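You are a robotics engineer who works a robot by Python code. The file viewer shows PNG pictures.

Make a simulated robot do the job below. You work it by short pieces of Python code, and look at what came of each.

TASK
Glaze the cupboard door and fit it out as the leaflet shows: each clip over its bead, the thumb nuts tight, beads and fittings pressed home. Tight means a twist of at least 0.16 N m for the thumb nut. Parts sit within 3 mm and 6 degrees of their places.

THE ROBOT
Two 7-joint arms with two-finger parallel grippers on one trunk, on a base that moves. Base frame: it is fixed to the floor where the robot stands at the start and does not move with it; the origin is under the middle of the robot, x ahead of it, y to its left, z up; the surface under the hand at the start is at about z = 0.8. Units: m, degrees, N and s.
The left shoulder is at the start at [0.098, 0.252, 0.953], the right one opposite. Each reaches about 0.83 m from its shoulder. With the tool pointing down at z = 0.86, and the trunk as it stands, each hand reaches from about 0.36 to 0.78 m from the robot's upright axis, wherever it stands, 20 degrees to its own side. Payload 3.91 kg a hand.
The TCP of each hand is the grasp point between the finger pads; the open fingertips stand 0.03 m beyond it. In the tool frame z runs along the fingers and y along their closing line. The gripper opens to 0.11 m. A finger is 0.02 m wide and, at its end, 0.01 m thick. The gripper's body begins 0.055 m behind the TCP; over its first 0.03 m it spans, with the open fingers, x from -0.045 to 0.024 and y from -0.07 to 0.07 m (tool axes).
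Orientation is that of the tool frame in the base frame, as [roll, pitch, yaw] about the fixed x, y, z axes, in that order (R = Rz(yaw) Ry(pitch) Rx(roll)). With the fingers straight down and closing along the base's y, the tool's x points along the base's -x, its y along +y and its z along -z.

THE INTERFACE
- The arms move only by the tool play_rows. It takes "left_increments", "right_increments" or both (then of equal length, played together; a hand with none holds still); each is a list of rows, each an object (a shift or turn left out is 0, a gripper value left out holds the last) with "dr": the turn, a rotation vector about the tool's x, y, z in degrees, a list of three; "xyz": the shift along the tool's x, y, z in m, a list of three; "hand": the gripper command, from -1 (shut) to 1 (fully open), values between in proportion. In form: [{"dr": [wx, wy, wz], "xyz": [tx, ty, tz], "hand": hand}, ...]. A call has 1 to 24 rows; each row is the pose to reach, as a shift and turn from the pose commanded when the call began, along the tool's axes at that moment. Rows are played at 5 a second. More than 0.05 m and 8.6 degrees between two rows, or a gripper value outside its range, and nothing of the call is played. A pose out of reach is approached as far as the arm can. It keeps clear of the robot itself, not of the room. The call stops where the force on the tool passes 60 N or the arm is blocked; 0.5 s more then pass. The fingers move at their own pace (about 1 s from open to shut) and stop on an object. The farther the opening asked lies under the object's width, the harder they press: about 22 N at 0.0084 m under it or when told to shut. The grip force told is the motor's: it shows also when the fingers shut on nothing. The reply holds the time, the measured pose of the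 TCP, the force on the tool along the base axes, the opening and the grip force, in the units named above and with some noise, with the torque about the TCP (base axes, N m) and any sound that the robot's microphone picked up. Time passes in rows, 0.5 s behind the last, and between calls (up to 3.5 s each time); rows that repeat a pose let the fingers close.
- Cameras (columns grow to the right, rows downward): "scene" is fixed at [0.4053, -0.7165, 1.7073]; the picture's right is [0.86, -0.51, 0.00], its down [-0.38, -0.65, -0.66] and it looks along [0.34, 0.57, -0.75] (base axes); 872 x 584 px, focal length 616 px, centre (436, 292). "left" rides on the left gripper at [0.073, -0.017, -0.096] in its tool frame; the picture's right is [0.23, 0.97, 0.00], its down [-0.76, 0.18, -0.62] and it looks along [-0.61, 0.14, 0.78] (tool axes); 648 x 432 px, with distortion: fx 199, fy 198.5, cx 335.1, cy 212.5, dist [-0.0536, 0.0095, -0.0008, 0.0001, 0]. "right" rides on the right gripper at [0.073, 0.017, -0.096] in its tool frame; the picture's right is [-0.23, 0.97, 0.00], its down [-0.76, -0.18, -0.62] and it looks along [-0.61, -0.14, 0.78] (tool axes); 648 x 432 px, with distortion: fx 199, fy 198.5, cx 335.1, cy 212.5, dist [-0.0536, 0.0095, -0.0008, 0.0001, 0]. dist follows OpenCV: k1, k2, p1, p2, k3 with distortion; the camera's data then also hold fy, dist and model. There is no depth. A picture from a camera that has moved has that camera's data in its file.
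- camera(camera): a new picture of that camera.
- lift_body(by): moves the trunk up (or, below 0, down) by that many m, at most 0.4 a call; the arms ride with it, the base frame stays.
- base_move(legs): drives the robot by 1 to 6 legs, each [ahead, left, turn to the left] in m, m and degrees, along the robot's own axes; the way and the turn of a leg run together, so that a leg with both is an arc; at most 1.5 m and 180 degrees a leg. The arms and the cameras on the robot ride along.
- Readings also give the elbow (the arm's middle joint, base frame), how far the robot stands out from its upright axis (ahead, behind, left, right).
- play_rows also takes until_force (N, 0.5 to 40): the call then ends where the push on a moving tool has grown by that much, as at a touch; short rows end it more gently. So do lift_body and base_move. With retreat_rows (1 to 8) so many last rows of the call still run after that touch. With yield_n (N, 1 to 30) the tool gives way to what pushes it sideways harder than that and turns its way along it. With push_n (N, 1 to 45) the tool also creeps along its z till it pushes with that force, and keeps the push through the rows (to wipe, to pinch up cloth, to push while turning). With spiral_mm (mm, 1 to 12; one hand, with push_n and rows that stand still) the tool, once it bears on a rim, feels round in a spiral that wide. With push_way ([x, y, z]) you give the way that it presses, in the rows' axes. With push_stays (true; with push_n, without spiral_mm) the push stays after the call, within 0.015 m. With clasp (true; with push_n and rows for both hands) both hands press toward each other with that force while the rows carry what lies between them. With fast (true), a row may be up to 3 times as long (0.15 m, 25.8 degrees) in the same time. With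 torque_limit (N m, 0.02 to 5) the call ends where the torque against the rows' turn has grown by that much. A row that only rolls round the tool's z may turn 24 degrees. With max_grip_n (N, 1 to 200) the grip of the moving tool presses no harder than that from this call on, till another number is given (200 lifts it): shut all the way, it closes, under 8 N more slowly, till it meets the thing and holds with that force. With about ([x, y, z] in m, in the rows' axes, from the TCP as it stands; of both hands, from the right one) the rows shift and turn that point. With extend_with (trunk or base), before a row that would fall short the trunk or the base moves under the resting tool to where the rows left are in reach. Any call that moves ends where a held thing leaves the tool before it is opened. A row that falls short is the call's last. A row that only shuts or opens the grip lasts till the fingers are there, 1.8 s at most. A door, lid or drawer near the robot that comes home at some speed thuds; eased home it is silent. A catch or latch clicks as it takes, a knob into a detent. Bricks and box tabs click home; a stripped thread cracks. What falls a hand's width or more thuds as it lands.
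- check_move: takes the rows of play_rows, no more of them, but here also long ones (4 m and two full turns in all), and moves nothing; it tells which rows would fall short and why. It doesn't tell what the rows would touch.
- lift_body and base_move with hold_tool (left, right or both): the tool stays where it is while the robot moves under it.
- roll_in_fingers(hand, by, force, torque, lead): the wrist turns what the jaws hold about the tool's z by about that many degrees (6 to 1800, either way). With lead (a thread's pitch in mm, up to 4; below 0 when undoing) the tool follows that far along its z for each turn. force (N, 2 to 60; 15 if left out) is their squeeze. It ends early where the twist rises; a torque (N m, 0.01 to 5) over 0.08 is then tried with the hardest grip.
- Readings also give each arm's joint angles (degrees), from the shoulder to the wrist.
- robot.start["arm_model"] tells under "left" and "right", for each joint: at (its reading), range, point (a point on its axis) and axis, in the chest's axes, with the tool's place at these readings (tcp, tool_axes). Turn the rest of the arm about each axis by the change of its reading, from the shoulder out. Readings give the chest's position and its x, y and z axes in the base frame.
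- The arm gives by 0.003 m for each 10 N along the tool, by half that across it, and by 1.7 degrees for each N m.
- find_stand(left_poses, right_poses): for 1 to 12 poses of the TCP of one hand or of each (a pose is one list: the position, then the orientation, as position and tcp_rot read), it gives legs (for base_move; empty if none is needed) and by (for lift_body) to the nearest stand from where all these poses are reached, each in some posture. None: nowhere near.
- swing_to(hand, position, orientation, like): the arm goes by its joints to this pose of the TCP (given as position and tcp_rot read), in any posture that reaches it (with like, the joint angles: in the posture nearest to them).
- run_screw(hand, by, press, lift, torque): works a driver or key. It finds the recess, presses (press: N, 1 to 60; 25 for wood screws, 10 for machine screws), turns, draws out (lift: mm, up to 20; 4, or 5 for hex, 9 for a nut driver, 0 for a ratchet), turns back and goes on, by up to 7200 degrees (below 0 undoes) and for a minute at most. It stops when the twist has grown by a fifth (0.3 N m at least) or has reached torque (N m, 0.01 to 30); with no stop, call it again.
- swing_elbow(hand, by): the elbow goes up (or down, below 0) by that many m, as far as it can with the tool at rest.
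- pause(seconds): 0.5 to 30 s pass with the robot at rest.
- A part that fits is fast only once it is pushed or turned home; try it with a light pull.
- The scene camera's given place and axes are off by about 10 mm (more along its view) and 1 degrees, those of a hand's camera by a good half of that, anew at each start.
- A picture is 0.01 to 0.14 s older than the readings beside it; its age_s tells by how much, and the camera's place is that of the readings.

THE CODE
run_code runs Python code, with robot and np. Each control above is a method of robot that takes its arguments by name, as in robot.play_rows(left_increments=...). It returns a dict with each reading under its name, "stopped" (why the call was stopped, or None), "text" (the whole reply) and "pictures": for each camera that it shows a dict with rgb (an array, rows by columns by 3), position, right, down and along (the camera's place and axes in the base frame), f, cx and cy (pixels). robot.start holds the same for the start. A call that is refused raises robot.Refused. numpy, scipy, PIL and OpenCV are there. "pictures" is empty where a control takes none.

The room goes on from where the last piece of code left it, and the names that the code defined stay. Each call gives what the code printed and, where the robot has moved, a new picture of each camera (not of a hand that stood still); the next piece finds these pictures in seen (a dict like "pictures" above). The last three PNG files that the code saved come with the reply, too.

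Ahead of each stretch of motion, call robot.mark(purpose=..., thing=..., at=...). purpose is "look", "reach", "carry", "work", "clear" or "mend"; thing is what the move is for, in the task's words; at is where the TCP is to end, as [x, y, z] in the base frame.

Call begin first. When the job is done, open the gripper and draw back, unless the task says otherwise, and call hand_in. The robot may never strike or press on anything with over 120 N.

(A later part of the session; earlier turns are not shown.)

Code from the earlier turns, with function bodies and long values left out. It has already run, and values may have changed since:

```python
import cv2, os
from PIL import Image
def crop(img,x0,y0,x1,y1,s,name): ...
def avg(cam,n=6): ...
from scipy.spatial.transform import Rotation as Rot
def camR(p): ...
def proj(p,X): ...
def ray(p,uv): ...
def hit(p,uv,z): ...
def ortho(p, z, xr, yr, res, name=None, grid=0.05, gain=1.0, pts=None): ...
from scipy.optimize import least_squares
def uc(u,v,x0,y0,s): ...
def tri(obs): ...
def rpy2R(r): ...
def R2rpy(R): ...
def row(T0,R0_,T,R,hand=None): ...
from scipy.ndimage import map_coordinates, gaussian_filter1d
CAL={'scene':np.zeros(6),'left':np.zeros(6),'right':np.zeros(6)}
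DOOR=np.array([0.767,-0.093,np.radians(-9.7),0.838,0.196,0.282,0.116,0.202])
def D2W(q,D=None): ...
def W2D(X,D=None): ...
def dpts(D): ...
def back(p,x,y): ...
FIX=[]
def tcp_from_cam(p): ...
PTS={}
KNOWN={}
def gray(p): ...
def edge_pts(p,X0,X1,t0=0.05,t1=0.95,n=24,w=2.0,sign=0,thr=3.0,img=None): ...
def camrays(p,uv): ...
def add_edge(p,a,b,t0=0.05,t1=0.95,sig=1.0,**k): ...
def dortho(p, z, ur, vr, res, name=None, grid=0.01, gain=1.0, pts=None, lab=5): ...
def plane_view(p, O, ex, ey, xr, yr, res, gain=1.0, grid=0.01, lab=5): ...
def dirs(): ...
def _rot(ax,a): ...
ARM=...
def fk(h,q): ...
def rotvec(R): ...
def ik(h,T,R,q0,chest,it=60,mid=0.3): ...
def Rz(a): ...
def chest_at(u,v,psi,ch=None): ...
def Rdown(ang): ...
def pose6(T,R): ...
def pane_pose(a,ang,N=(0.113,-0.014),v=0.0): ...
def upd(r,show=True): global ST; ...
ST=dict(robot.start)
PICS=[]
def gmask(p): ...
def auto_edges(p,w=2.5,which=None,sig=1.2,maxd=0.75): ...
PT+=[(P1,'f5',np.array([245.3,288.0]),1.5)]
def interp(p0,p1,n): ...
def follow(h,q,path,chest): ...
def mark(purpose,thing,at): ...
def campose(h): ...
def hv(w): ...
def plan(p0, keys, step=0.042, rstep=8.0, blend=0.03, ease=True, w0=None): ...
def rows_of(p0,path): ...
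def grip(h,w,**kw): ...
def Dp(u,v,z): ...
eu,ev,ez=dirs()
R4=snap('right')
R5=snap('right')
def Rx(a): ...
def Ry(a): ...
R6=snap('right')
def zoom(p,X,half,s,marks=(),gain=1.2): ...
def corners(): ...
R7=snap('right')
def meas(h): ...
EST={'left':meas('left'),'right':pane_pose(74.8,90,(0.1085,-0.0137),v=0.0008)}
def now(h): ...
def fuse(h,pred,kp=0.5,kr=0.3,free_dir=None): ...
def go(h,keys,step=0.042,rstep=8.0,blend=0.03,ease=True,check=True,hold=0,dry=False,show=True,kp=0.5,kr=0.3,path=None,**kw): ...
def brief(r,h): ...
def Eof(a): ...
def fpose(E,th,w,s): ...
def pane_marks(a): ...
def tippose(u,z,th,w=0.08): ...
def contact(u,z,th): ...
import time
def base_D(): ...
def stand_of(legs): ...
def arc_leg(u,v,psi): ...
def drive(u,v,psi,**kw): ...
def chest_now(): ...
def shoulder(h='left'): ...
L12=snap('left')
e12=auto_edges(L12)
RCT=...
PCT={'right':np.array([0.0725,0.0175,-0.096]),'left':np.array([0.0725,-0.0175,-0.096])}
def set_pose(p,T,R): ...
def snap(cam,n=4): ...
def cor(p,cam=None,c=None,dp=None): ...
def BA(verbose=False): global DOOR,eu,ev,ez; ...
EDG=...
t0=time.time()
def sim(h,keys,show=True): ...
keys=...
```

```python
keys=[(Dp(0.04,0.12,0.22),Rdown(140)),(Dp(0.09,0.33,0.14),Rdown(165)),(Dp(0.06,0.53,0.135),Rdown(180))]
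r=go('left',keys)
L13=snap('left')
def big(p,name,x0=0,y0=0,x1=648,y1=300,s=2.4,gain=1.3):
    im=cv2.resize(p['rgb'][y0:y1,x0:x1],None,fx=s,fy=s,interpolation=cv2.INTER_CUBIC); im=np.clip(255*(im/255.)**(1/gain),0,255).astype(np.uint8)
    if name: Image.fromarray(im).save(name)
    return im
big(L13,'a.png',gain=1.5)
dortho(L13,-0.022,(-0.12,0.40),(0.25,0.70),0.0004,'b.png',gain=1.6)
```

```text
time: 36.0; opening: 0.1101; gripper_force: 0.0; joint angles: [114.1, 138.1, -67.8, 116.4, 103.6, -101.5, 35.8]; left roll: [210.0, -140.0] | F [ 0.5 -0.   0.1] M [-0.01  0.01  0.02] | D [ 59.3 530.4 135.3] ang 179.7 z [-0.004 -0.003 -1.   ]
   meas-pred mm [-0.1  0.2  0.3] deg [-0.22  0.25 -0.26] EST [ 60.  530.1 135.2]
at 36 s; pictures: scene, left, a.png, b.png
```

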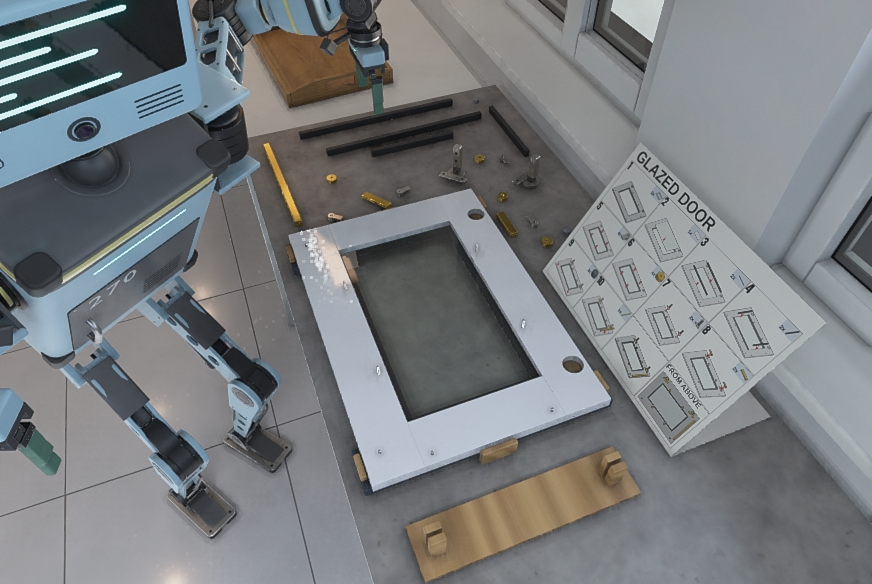

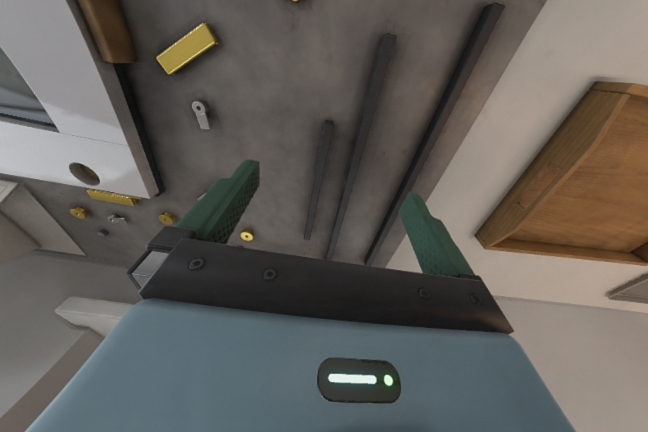

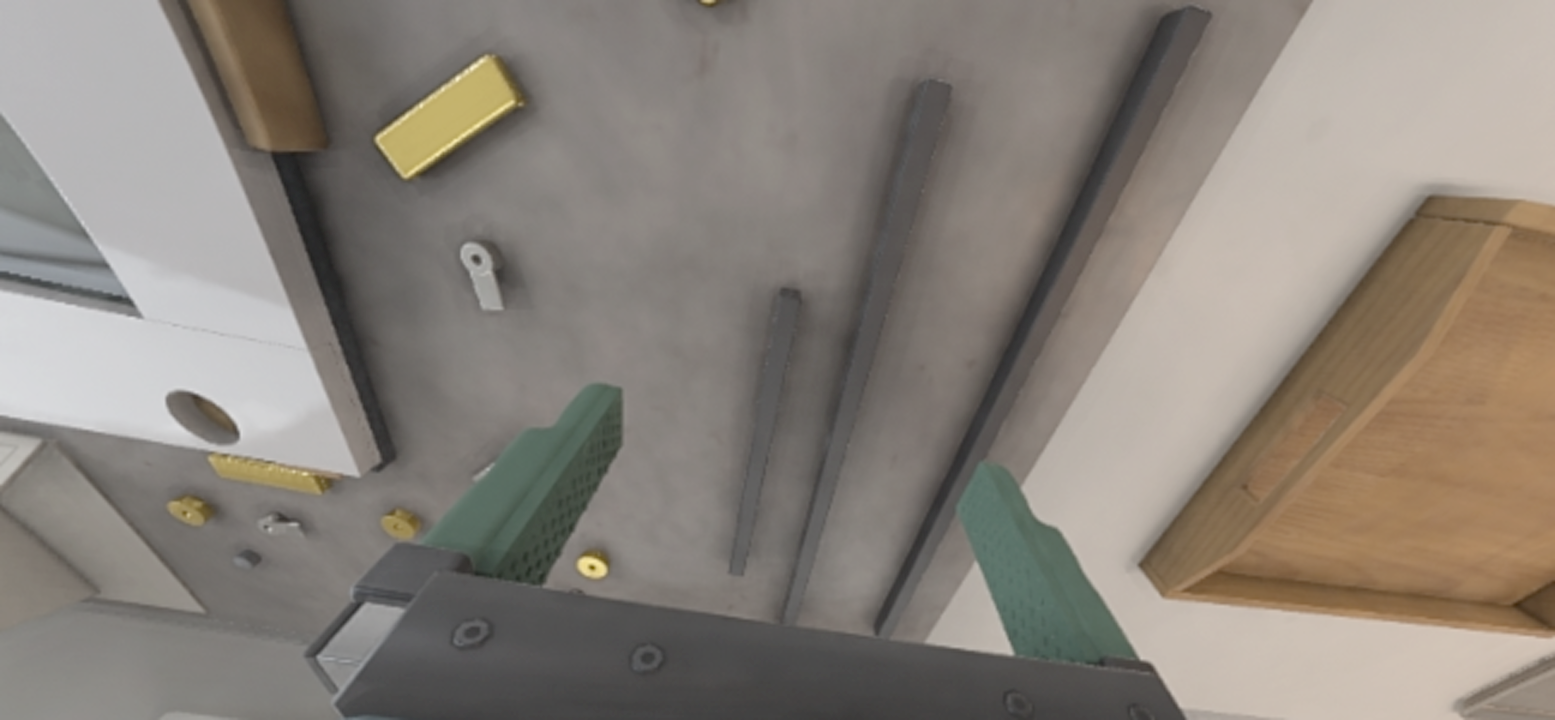

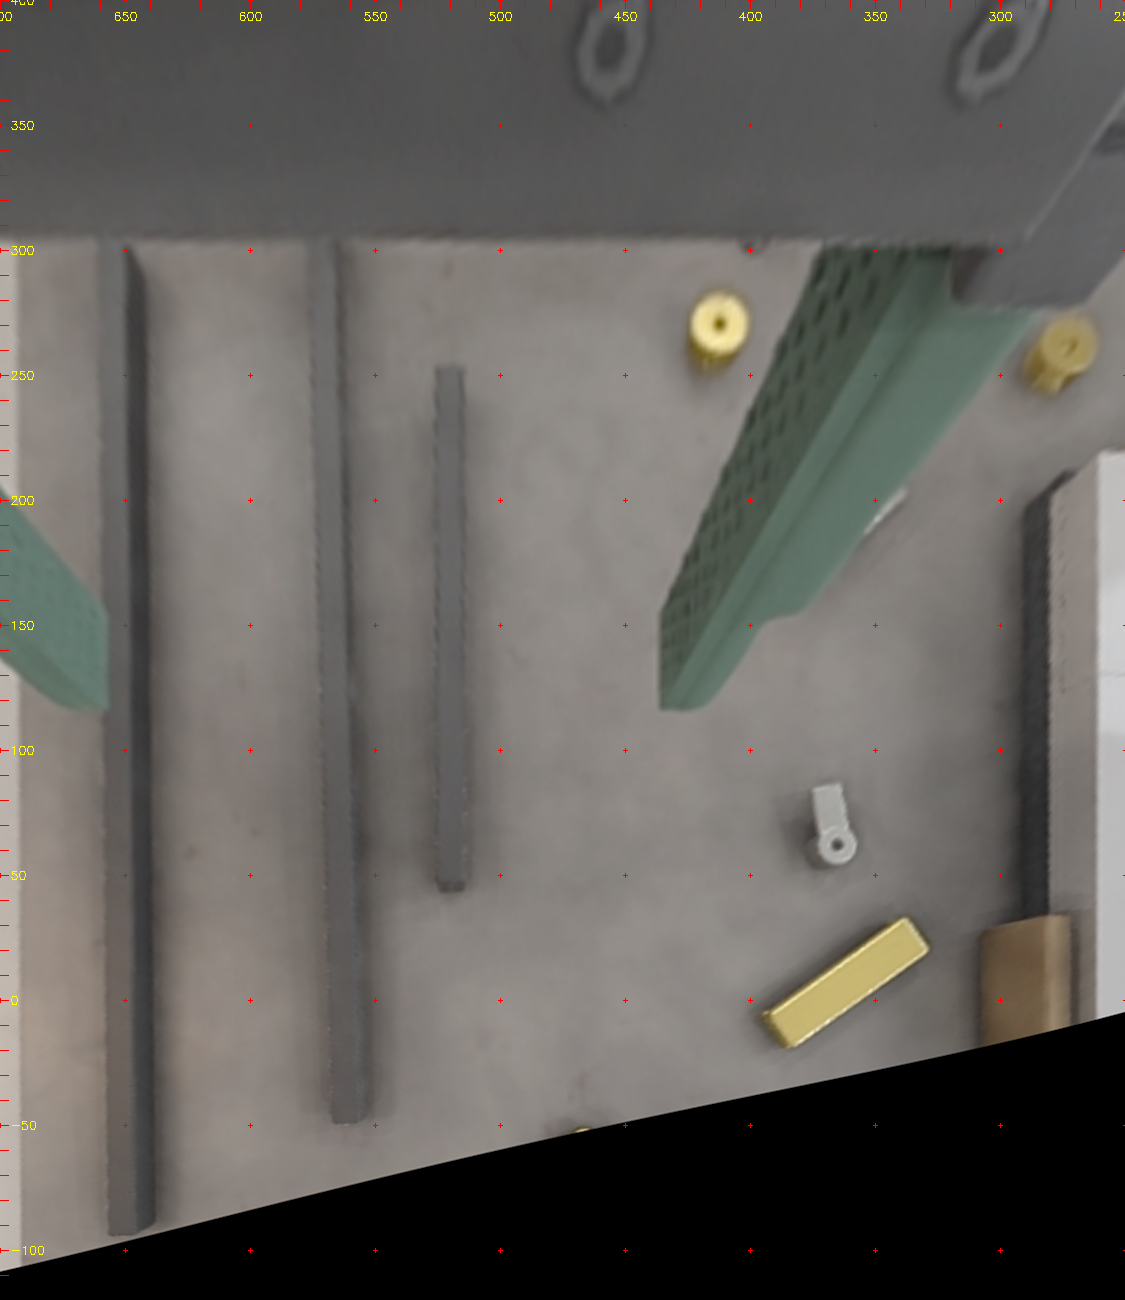

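```python
P13=snap('scene',8)
def tile(ims,ncol):
    h=max(i.shape[0] for i in ims); w=max(i.shape[1] for i in ims)
    ims=[np.pad(i,((0,h-i.shape[0]+3),(0,w-i.shape[1]+3),(0,0))) for i in ims]
    while len(ims)%ncol: ims.append(np.zeros_like(ims[0]))
    return np.vstack([np.hstack(ims[i:i+ncol]) for i in range(0,len(ims),ncol)])
def patch(p,u,v,z,half=0.025,res=0.000135,gain=1.6,pts=None):
    return dortho(p,z,(u-half,u+half),(v-half,v+half),res,None,grid=0.005,lab=2,gain=gain,pts=pts)
def save(im,name='a.png'): Image.fromarray(im).save(name)
spots=[(-0.048,0.555),(0.046,0.515),(0.252,0.515),(0.27,0.41)]
save(tile([patch(p,u,v,-0.022) for p in (L13,P13,L12) for u,v in spots],4))
spots=[(0.35,0.565),(-0.093,0.645),(0.305,0.648),(0.065,0.365)]
save(tile([patch(p,u,v,-0.022) for p in (L13,P13,L12) for u,v in spots],4),'b.png')
```

```text
at 36 s; pictures: a.png, b.png
```

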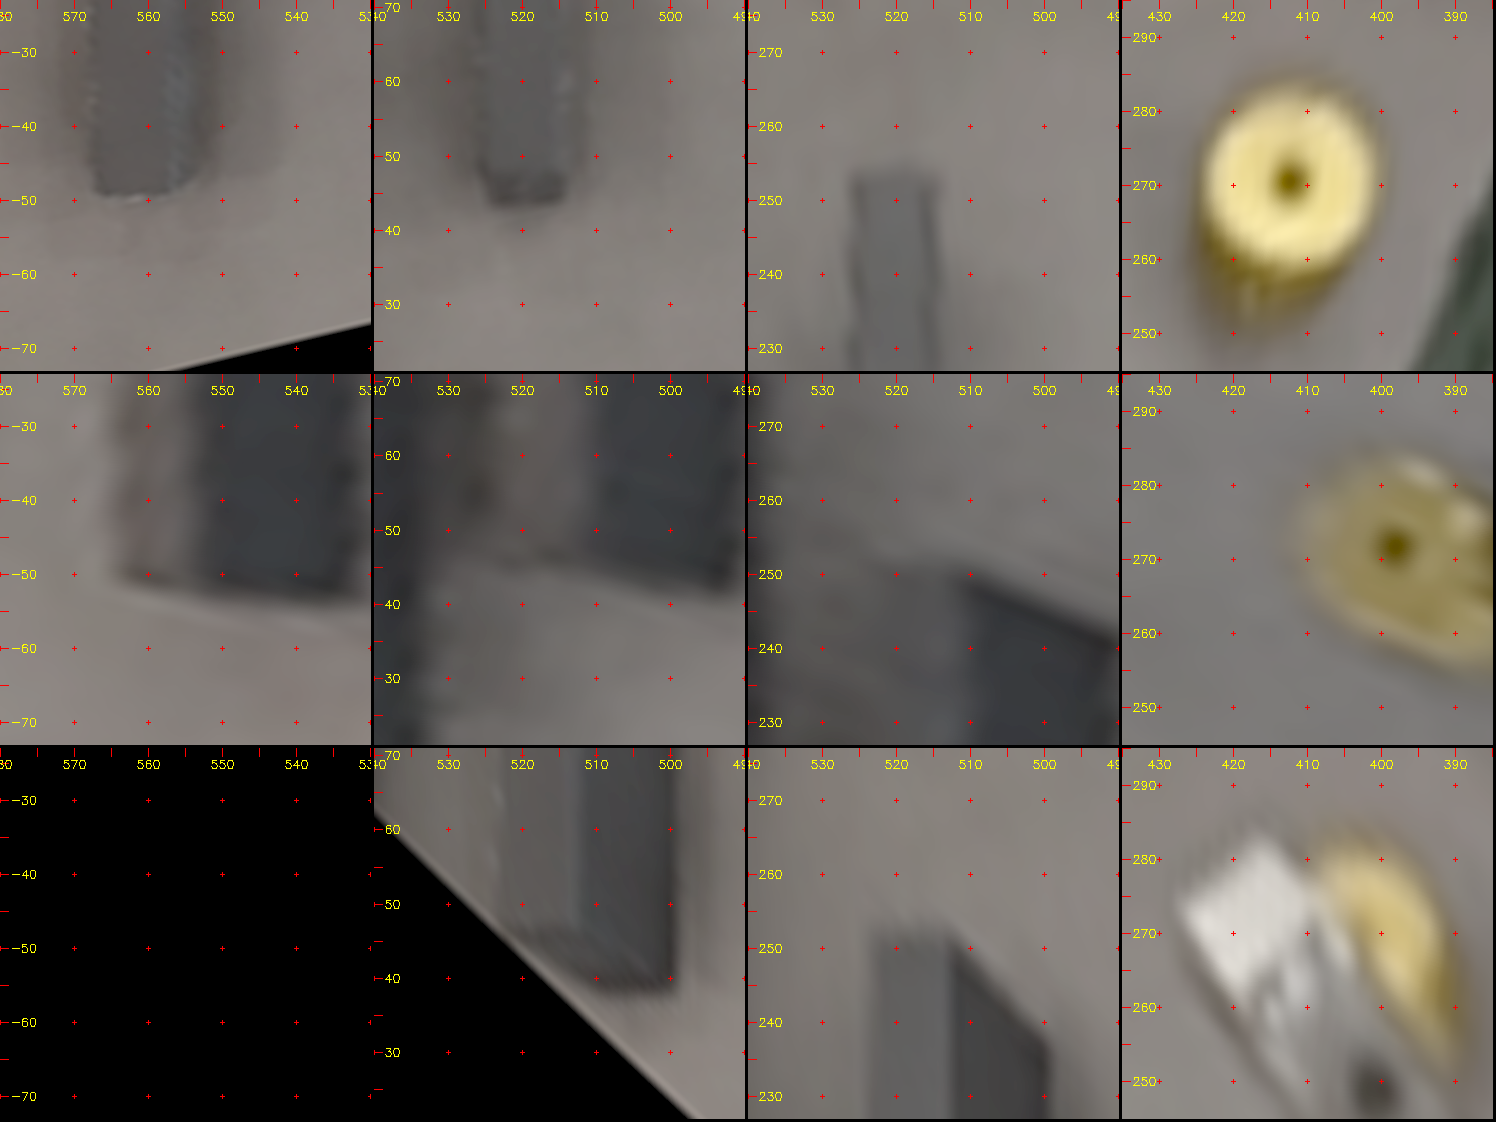

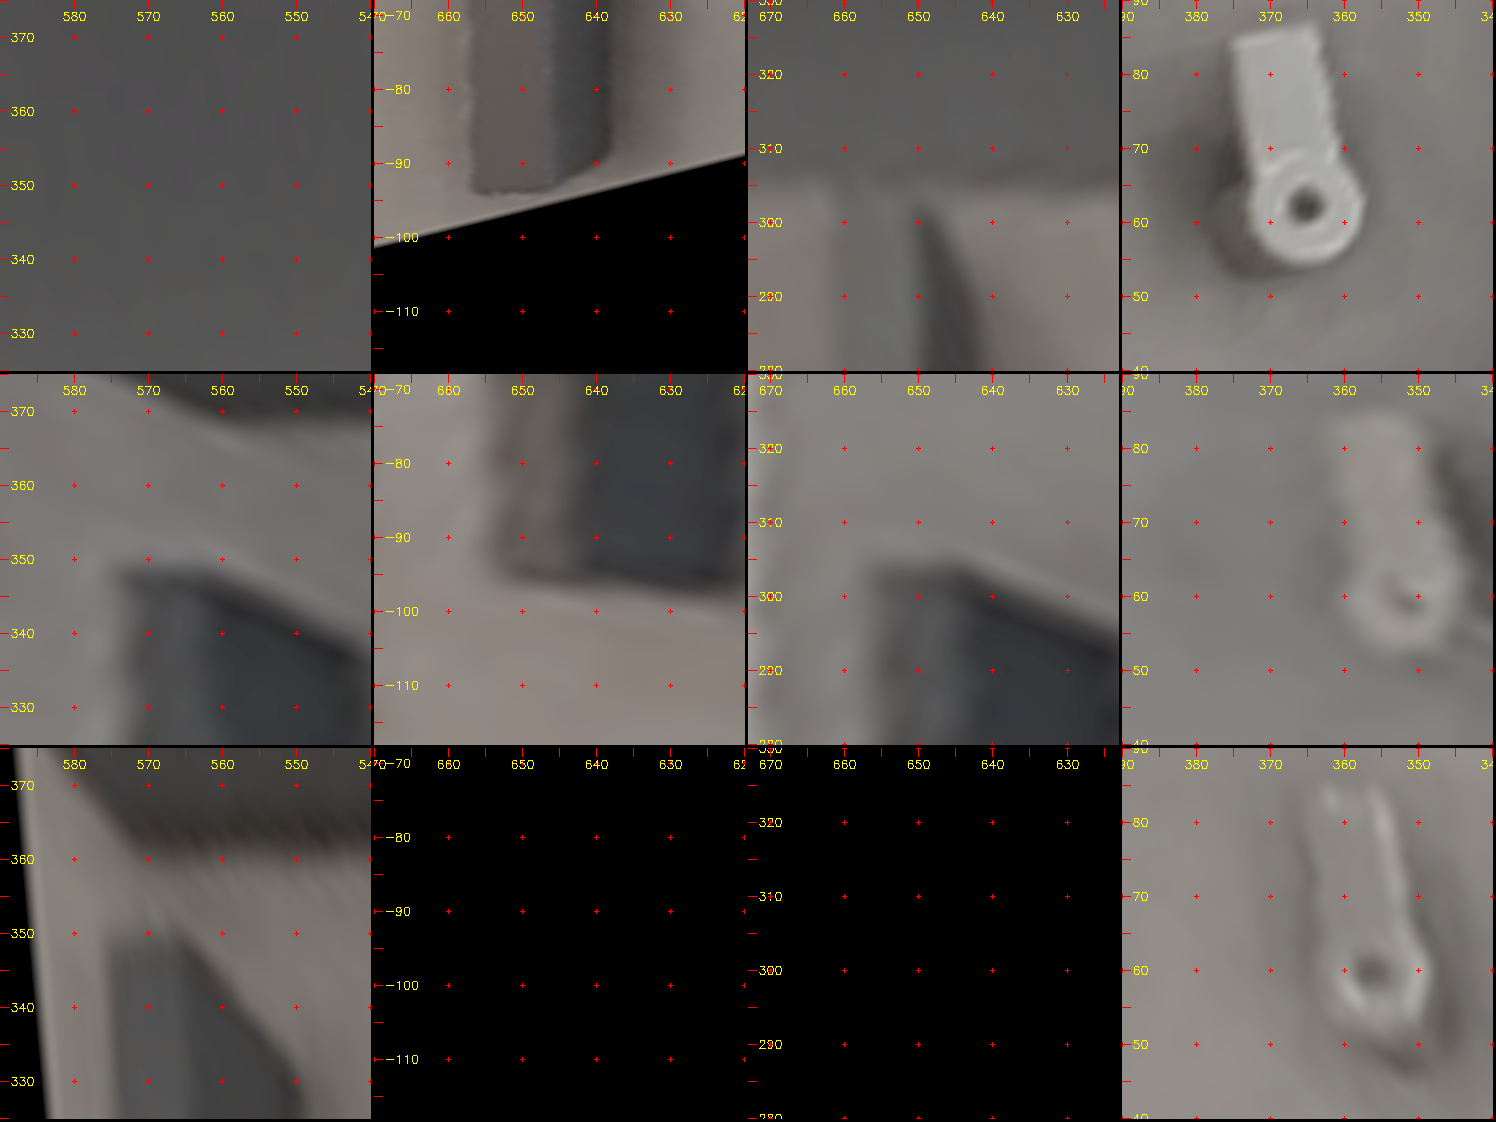

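```python
def px(p,u,v,z): return proj(cor(p),Dp(u/1000,v/1000,z/1000))
def addpt(name,z,*obs,sig=0.5):
    for p,u,v in obs: PT.append((p,name,px(p,u,v,z),sig))
addpt('LB2n',-22,(L13,-49.3,556.5),(P13,-51.5,553.5))
addpt('SB1n',-22,(L13,47.5,514.3),(P13,45.3,511),(L12,46.5,512.5))
addpt('SB1f',-22,(L13,253.5,514),(P13,250.5,511),(L12,252.5,512.7))
addpt('nut2',-22,(L13,270.5,412.4),(P13,271.7,398.3),sig=0.3)
addpt('LB2f',-22,(P13,349,561),(L12,350,565))
addpt('LB1n',-22,(L13,-94,645.8),(P13,-95,642.7))
addpt('clip2',-22,(L13,62,365.2),(P13,59.5,351.5),(L12,59.8,356.2),sig=0.3)
addpt('SB1nb',-22,(L12,38.5,499),(P13,41,491.5))
EDG+=auto_edges(L13)
BA()
for k in ('LB2n','LB2f','SB1n','SB1f','SB1nb','LB1n','nut1','nut2','clip2'): print(k,(W2D(PTS[k])*1000).round(1),[ (p['cam'][0],(proj(cor(p),PTS[k])-uv).round(1)) for p,kk,uv,s in PT if kk==k])
print(L13['dp'],L12['dp'])
```

```text
left BC 7 off -2.09 wall
left CD 11 off -0.31 
scene [ 2.7  9.3 24.6] [-0.05  0.23  0.7 ] sd [2.2 2.1 1.7] [0.1  0.11 0.1 ]
left [ 1.6 -2.9 -4. ] [-0.05 -0.08  0.15] sd [0.6 0.7 1. ] [0.12 0.1  0.1 ]
right [ 0.6 -1.2  0.5] [ 0.07 -0.13 -0.3 ] sd [0.6 0.6 0.9] [0.1  0.12 0.09]
door [ 0.7679 -0.0989 -0.1763  0.837   0.198   0.2801  0.1166  0.2016] -10.1 sd [0.0006 0.0007 0.0018 0.0009 0.0003 0.0004 0.0003 0.0004]
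LB2n [-50.8 555.5 -22.3] [('l', array([ 0., -0.])), ('s', array([0.1, 0. ]))]
LB2f [353.2 568.5 -25.1] [('s', array([ 0. , -0.2])), ('l', array([-0.1, -0.1]))]
SB1n [ 46.2 513.1 -22. ] [('l', array([ 0.1, -0.1])), ('s', array([ 0.1, -0.1])), ('l', array([-0. ,  0.1]))]
SB1f [251.5 512.5 -21.2] [('l', array([ 0. , -0.1])), ('s', array([ 0. , -0.2])), ('l', array([-0.1,  0. ]))]
SB1nb [ 45.8 511.3 -36. ] [('l', array([0.1, 0.1])), ('s', array([-0.1,  0.1]))]
LB1n [-95.2 644.7 -21.6] [('l', array([-0.1,  0. ])), ('s', array([-0.3, -0.1]))]
nut1 [-64.9 463.1 -30. ] [('s', array([0.1, 0.3])), ('r', array([0.2, 0.1]))]
nut2 [276.9 408.  -28.5] [('l', array([-0. , -0.1])), ('s', array([ 0.1, -0.1]))]
clip2 [ 62.7 359.7 -28.1] [('l', array([-0., -0.])), ('s', array([ 0.2, -0.1])), ('l', array([-0.1, -0.1]))]
[-0.0001644  -0.00020328 -0.00016333  0.00148671 -0.00213263 -0.00017911] [ 0.00008233 -0.0000681   0.00009115  0.00027015 -0.00003025  0.00035182]
at 36 s; pictures: none, as the robot has not moved
```

```python
EDG=[e for e in EDG if not(e[0] is L13 and e[1]==('B','C'))]
BA()
for k in ('LB2n','LB2f','SB1n','SB1f','SB1nb','LB1n','nut1','nut2','clip2'): print(k,(W2D(PTS[k])*1000).round(1))
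def prof_v(p,u,z,v0,v1,du=0.01):
    vs=np.arange(v0,v1,0.0001); q=cor(p); g=gray(p); pr=0
    for uu in np.linspace(u-du,u+du,21):
        uv=proj(q,D2W(np.stack([np.full_like(vs,uu),vs,np.full_like(vs,z)],-1))); pr=pr+map_coordinates(g,[uv[:,1],uv[:,0]],order=1)/21
    return vs,pr
def prof_u(p,v,z,u0,u1,dv=0.003):
    us=np.arange(u0,u1,0.0001); q=cor(p); g=gray(p); pr=0
    for vv in np.linspace(v-dv,v+dv,21):
        uv=proj(q,D2W(np.stack([us,np.full_like(us,vv),np.full_like(us,z)],-1))); pr=pr+map_coordinates(g,[uv[:,1],uv[:,0]],order=1)/21
    return us,pr
from scipy.signal import find_peaks
def steps(xp,n=4,sg=5):
    x,pr=xp; d=gaussian_filter1d(pr,sg,order=1)*10; i,_=find_peaks(np.abs(d)); i=i[np.argsort(-np.abs(d[i]))[:n]]
    return [(round(float(x[k]*1000),1),round(float(d[k]),1)) for k in sorted(i)]
for u in (-0.035,0.05,0.15,0.24): print('LB2',u,steps(prof_v(L13,u,-0.022,0.545,0.585)),'LB1',steps(prof_v(L13,u,-0.022,0.632,0.668)))
print('LB2 near',steps(prof_u(L13,0.561,-0.022,-0.06,-0.04),2),steps(prof_u(P13,0.560,-0.022,-0.06,-0.04),2),'far',steps(prof_u(P13,0.569,-0.022,0.34,0.36),2),steps(prof_u(L12,0.571,-0.022,0.34,0.36),2))
print('LB1 near',steps(prof_u(L13,0.651,-0.022,-0.098,-0.085),2),steps(prof_u(P13,0.650,-0.022,-0.105,-0.085),2),'far',steps(prof_u(P13,0.653,-0.022,0.295,0.315),2))
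print('SB1',steps(prof_u(L13,0.519,-0.022,0.035,0.06),3),steps(prof_u(L13,0.519,-0.022,0.24,0.265),2),[steps(prof_v(L13,u,-0.022,0.505,0.535),2) for u in (0.07,0.15,0.23)])
```

```text
scene [ 2.1  9.1 24.9] [-0.07  0.25  0.71] sd [2.2 2.1 1.7] [0.1  0.11 0.1 ]
left [ 1.5 -2.9 -3.7] [-0.04 -0.09  0.15] sd [0.6 0.7 1. ] [0.12 0.1  0.1 ]
right [ 0.7 -1.2  0.5] [ 0.07 -0.16 -0.3 ] sd [0.6 0.6 0.9] [0.1  0.12 0.09]
door [ 0.7677 -0.0992 -0.1767  0.8373  0.1979  0.2798  0.1165  0.2014] -10.12 sd [0.0007 0.0007 0.0018 0.001  0.0003 0.0004 0.0003 0.0004]
LB2n [-50.6 556.  -23.1]
LB2f [353.4 569.  -25.8]
SB1n [ 46.5 513.6 -23. ]
SB1f [252.1 513.3 -22.2]
SB1nb [ 45.9 511.5 -36.7]
LB1n [-95.2 645.1 -22.3]
nut1 [-64.8 462.9 -30.2]
nut2 [277.4 408.8 -29.4]
clip2 [ 63.1 360.2 -29.1]
LB2 -0.035 [(546.7, -3.0), (549.7, -5.0), (567.1, 3.7), (571.3, 3.4)] LB1 [(634.2, -5.0), (637.5, -7.0), (645.8, 7.4), (657.0, 11.9)]
LB2 0.05 [(551.3, -3.4), (558.0, 4.4), (569.6, 5.0), (574.4, 2.5)] LB1 [(634.4, -4.1), (638.2, -6.6), (646.5, 7.9), (657.8, 7.3)]
LB2 0.15 [(553.3, -3.0), (557.9, -5.3), (561.3, 7.3), (572.7, 6.8)] LB1 [(634.5, -3.5), (639.1, -6.7), (647.3, 8.6), (656.6, 6.1)]
LB2 0.24 [(556.2, -3.4), (560.4, -4.7), (564.5, 6.1), (575.2, 7.0)] LB1 [(634.7, -3.2), (640.0, -9.8), (648.7, 9.0), (660.0, 5.8)]
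LB2 near [(-52.6, -3.1), (-50.5, -15.8)] [(-51.8, -15.0), (-48.6, 1.8)] far [(350.4, 11.6), (355.3, -1.3)] [(349.3, 5.3), (358.8, -6.4)]
LB1 near [(-97.3, 34.3), (-95.3, -22.7)] [(-96.0, -14.7), (-86.1, 1.7)] far [(305.8, 9.5), (311.0, -0.6)]
SB1 [(38.6, -4.7), (42.0, -12.6), (46.9, 3.6)] [(245.2, 0.5), (253.0, 5.7)] [[(510.0, -3.4), (523.8, -2.7)], [(513.4, -4.4), (525.6, 6.0)], [(513.3, -6.3), (525.8, 6.7)]]
at 36 s; pictures: none, as the robot has not moved
```

```python
g=(0.1497,0.567); Rg=Rdown(181.8)
mark('reach','long bead',Dp(*g,0.0028))
r=go('left',[(Dp(*g,0.045),Rg,0.036),(Dp(*g,0.0028),Rg,0.028)],step=0.03,blend=0.02)
L14=snap('left')
save(big(L14,None,230,0,450,270,4,1.7))
print([steps(prof_v(L14,u,-0.0227,0.55,0.585,0.004)) for u in (0.08,0.11,0.135)])
```

```text
time: 38.1; opening: 0.0277; gripper_force: 0.0; joint angles: [117.6, 127.2, -92.5, 97.1, 92.3, -82.9, 26.6]; left roll: [190.0, -140.0] | F [ 0.9 -0.1  0.3] M [-0.01 -0.    0.01] | D [150.3 566.5   1.6] ang -178.2 z [-0.  0. -1.]
   meas-pred mm [ 0.6 -0.8 -1.3] deg [-0.    0.02 -0.  ] EST [150.  566.6   2.1]
[[(555.9, -3.2), (558.5, 6.5), (559.9, 4.8), (575.0, 3.5)], [(559.0, 4.6), (571.9, 4.4), (576.5, 3.6), (578.2, 3.0)], [(560.5, -2.6), (562.0, 7.1), (571.9, -6.8), (580.3, 5.9)]]
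at 38 s; pictures: scene, left, a.png
```

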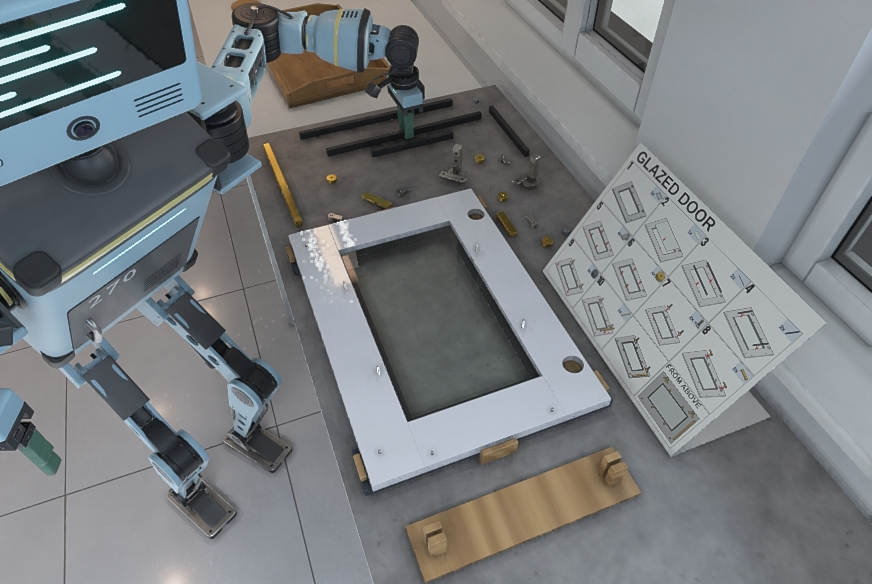

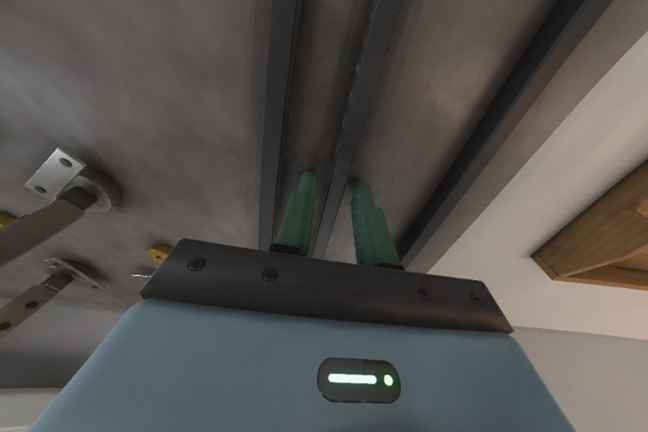

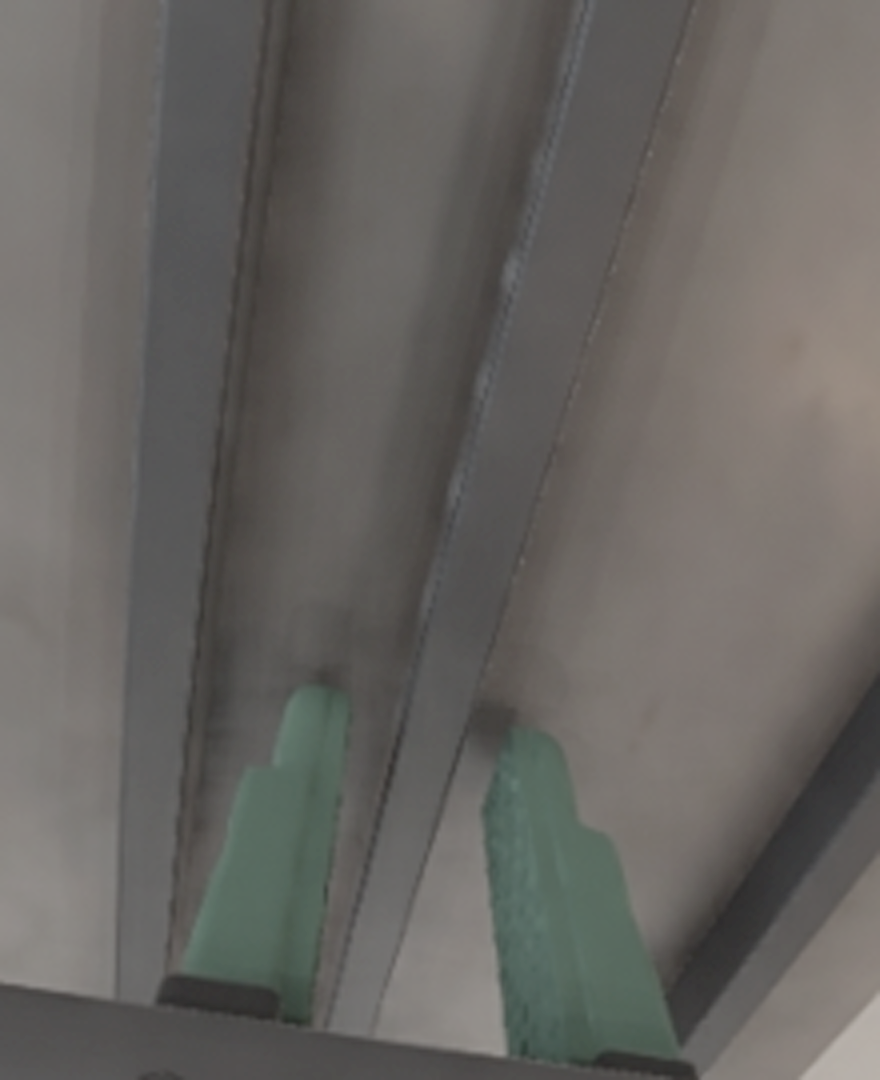

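```python
for z in (-0.0227,-0.0217):
    print(z,'LB1',[steps(prof_v(L14,u,z,0.632,0.668,0.004)) for u in (0.15,)],'SB1',[steps(prof_v(L14,u,z,0.505,0.535,0.004)) for u in (0.15,)])
r=grip('left',0.0)
L15=snap('left')
def tool_pt(p,x,y,z): T,R=p['tcp']; return T+R@np.array([x,y,z])
def tview(p,half=30,s=14,marks=(),gain=1.7,c=(0,0,0.03)):
    return zoom(p,tool_pt(p,*c),half,s,[tool_pt(p,*m) for m in marks],gain)
w=ST['left_opening']/2
save(np.hstack([tview(L14,marks=[(sx*0.01,sy*0.01385,0.03) for sx in(-1,1) for sy in(-1,1)],s=12),tview(L15,marks=[(sx*0.01,sy*w,0.03) for sx in(-1,1) for sy in(-1,1)]+[(x,sy*0.006,0.025) for x in (0.02,0.03) for sy in(-1,1)],s=12)]))
```

```text
-0.0227 LB1 [[(633.4, -3.4), (636.9, -6.1), (649.1, 8.0), (660.4, 11.9)]] SB1 [[(513.9, -11.5), (524.7, -11.9), (527.8, -4.1), (532.2, 3.6)]]
-0.0217 LB1 [[(633.1, -3.4), (636.2, -5.8), (648.2, 8.1), (659.5, 12.0)]] SB1 [[(514.2, -11.5), (524.9, -11.8), (528.0, -4.2), (532.5, 3.6)]]
time: 38.7; mean force: [0.07, -0.06, 0.07]; opening: 0.0111; gripper_force: 22.1; joint angles: [117.6, 127.2, -92.5, 97.1, 92.3, -82.9, 26.6]; left roll: [190.0, -140.0] | F [ 0.9  0.4 -0.9] M [ 0.   -0.01 -0.01] | D [150.3 566.5   1.6] ang -178.2 z [-0.  0. -1.]
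at 39 s; pictures: scene, left, a.png
```

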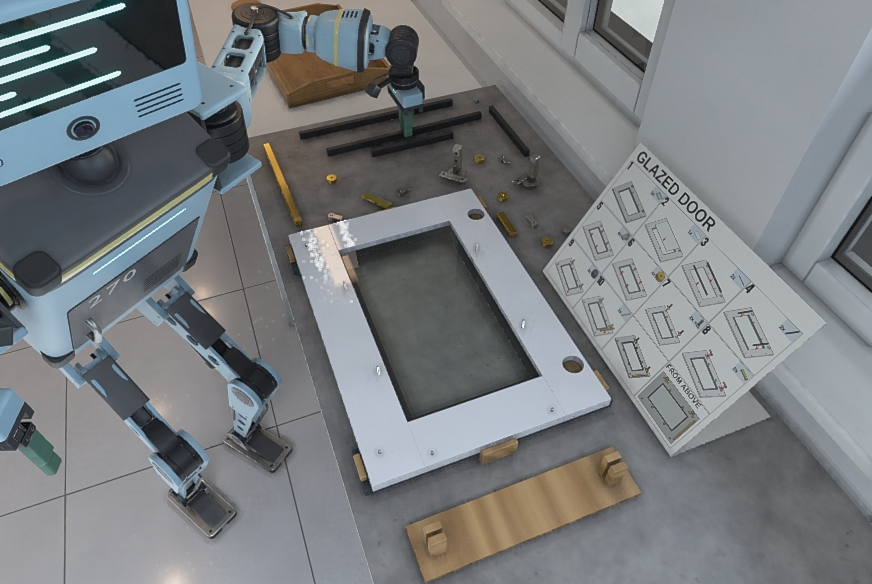

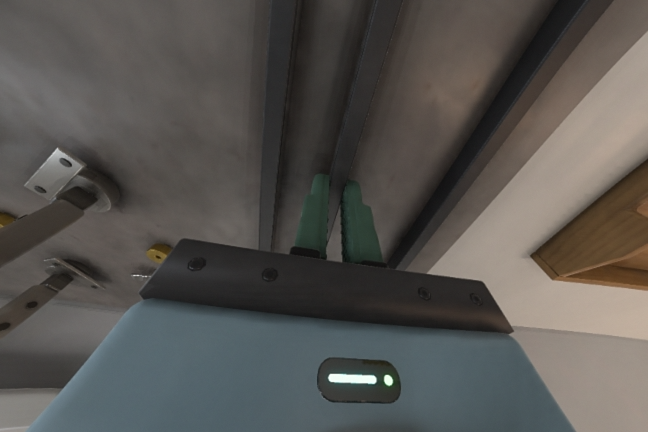

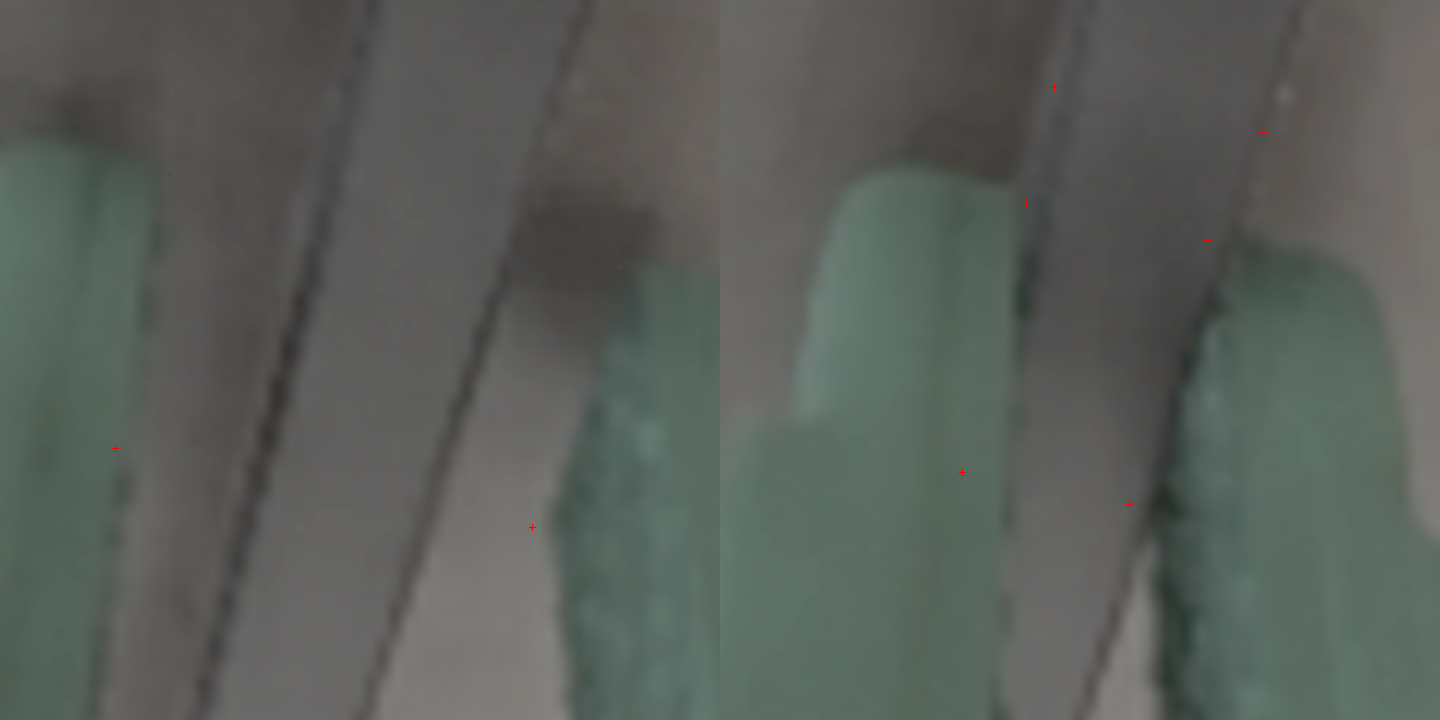

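```python
T,R=now('left')
r=go('left',[],path=[(T,R,0.016),(T+ez*0.0024,R,0.016),(T+ez*0.0024,R,0.016),(T+ez*0.0024,R,0.0)],check=False)
L16=snap('left'); print('LB1',steps(prof_v(L16,0.15,-0.0222,0.632,0.668,0.004)),'SB1',steps(prof_v(L16,0.15,-0.0222,0.505,0.535,0.004)))
T,R=now('left'); print(W2D(T))
keys=[(T+ez*0.095,R),(Dp(0.13,0.28,0.115),Rdown(135)),(Dp(0.106,0.0,0.085),Rdown(90)),(Dp(0.108,0.0,0.047),Rdown(90))]
sim('left',keys); go('left',keys,dry=True);
```

```text
time: 40.2; mean force: [0.06, 0.04, -0.12]; opening: 0.0111; gripper_force: 22.1; joint angles: [117.4, 127.2, -92.0, 97.3, 92.5, -83.2, 26.8]; left roll: [190.0, -140.0] | F [ 0.8 -0.3  0.5] M [0.02 0.   0.03] | D [151.1 565.7   4.7] ang -178.2 z [-0.  0. -1.]
   meas-pred mm [ 0.9 -1.  -0.3] deg [ 0.   -0.01 -0.02] EST [150.5 566.1   4.4]
LB1 [(633.4, -3.1), (636.8, -6.5), (648.9, 7.8), (660.0, 11.5)] SB1 [(514.6, -16.4), (516.3, 2.7), (525.5, -13.5), (532.6, 4.1)]
[0.15045169 0.56611881 0.00438156]
ik err [0. 0. 0. 0. 0. 0. 0. 0. 0. 0. 0. 0. 0. 0. 0. 0. 0. 0.] end [-34. 133.  57.  82. 108. -77.  -6.] elbow [0.05 0.3  0.3 ]
18 rows: every row is in reach
at 40 s; pictures: scene
```

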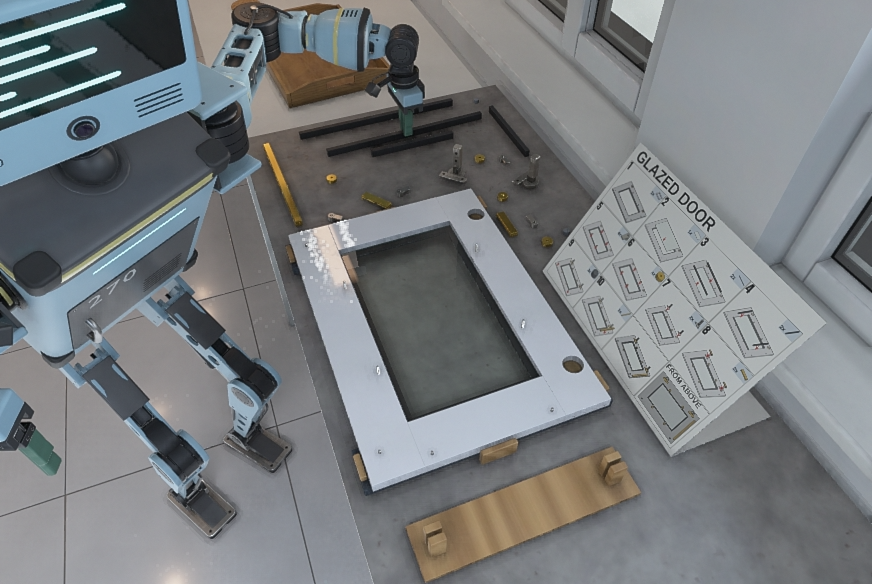

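```python
mark('carry','long bead',Dp(0.1105,0,0.032))
r=go('left',keys)
def rawD(h):
    Tc,Rc=campose(h); return (W2D(Tc)*1000).round(1),(W2D(ST[h+'_position'])*1000).round(1)
print(rawD('left'))
L17=snap('left'); P17=snap('scene')
e17=auto_edges(L17,w=3.5)
T,R=now('left')
cs=[T+R@np.array([sx*0.2005,sy*0.006,z]) for sx in(-1,1) for sy in (-1,1) for z in (0.026,0.042)]; dp=dpts(DOOR); mk=cs+[dp['iC'],dp['iD']]
save(tile([zoom(P17,dp[k],25,14,mk) for k in('iC','iD')]+[big(L17,None,200,0,500,280,2.4)],2))
```

```text
time: 44.3; opening: 0.0111; gripper_force: 21.9; joint angles: [113.2, 49.0, -70.3, 81.8, 81.9, -101.1, -3.9]; left roll: [160.0, -180.0] | F [0. 1. 0.] M [0.03 0.02 0.  ] | D [106.8  -1.5  48.9] ang 90.0 z [-0.002 -0.002 -1.   ]
   meas-pred mm [-1.  -1.1  1.1] deg [-0.04  0.08  0.01] EST [107.5  -0.5  47.6]
(array([107.2,  -0.6,  47.4]), array([106.8,  -1.5,  48.9]))
left AB 11 off 0.04 
left CD 14 off -0.44 
left iAiB 16 off 0.46 wall
at 44 s; pictures: scene, left, a.png
```

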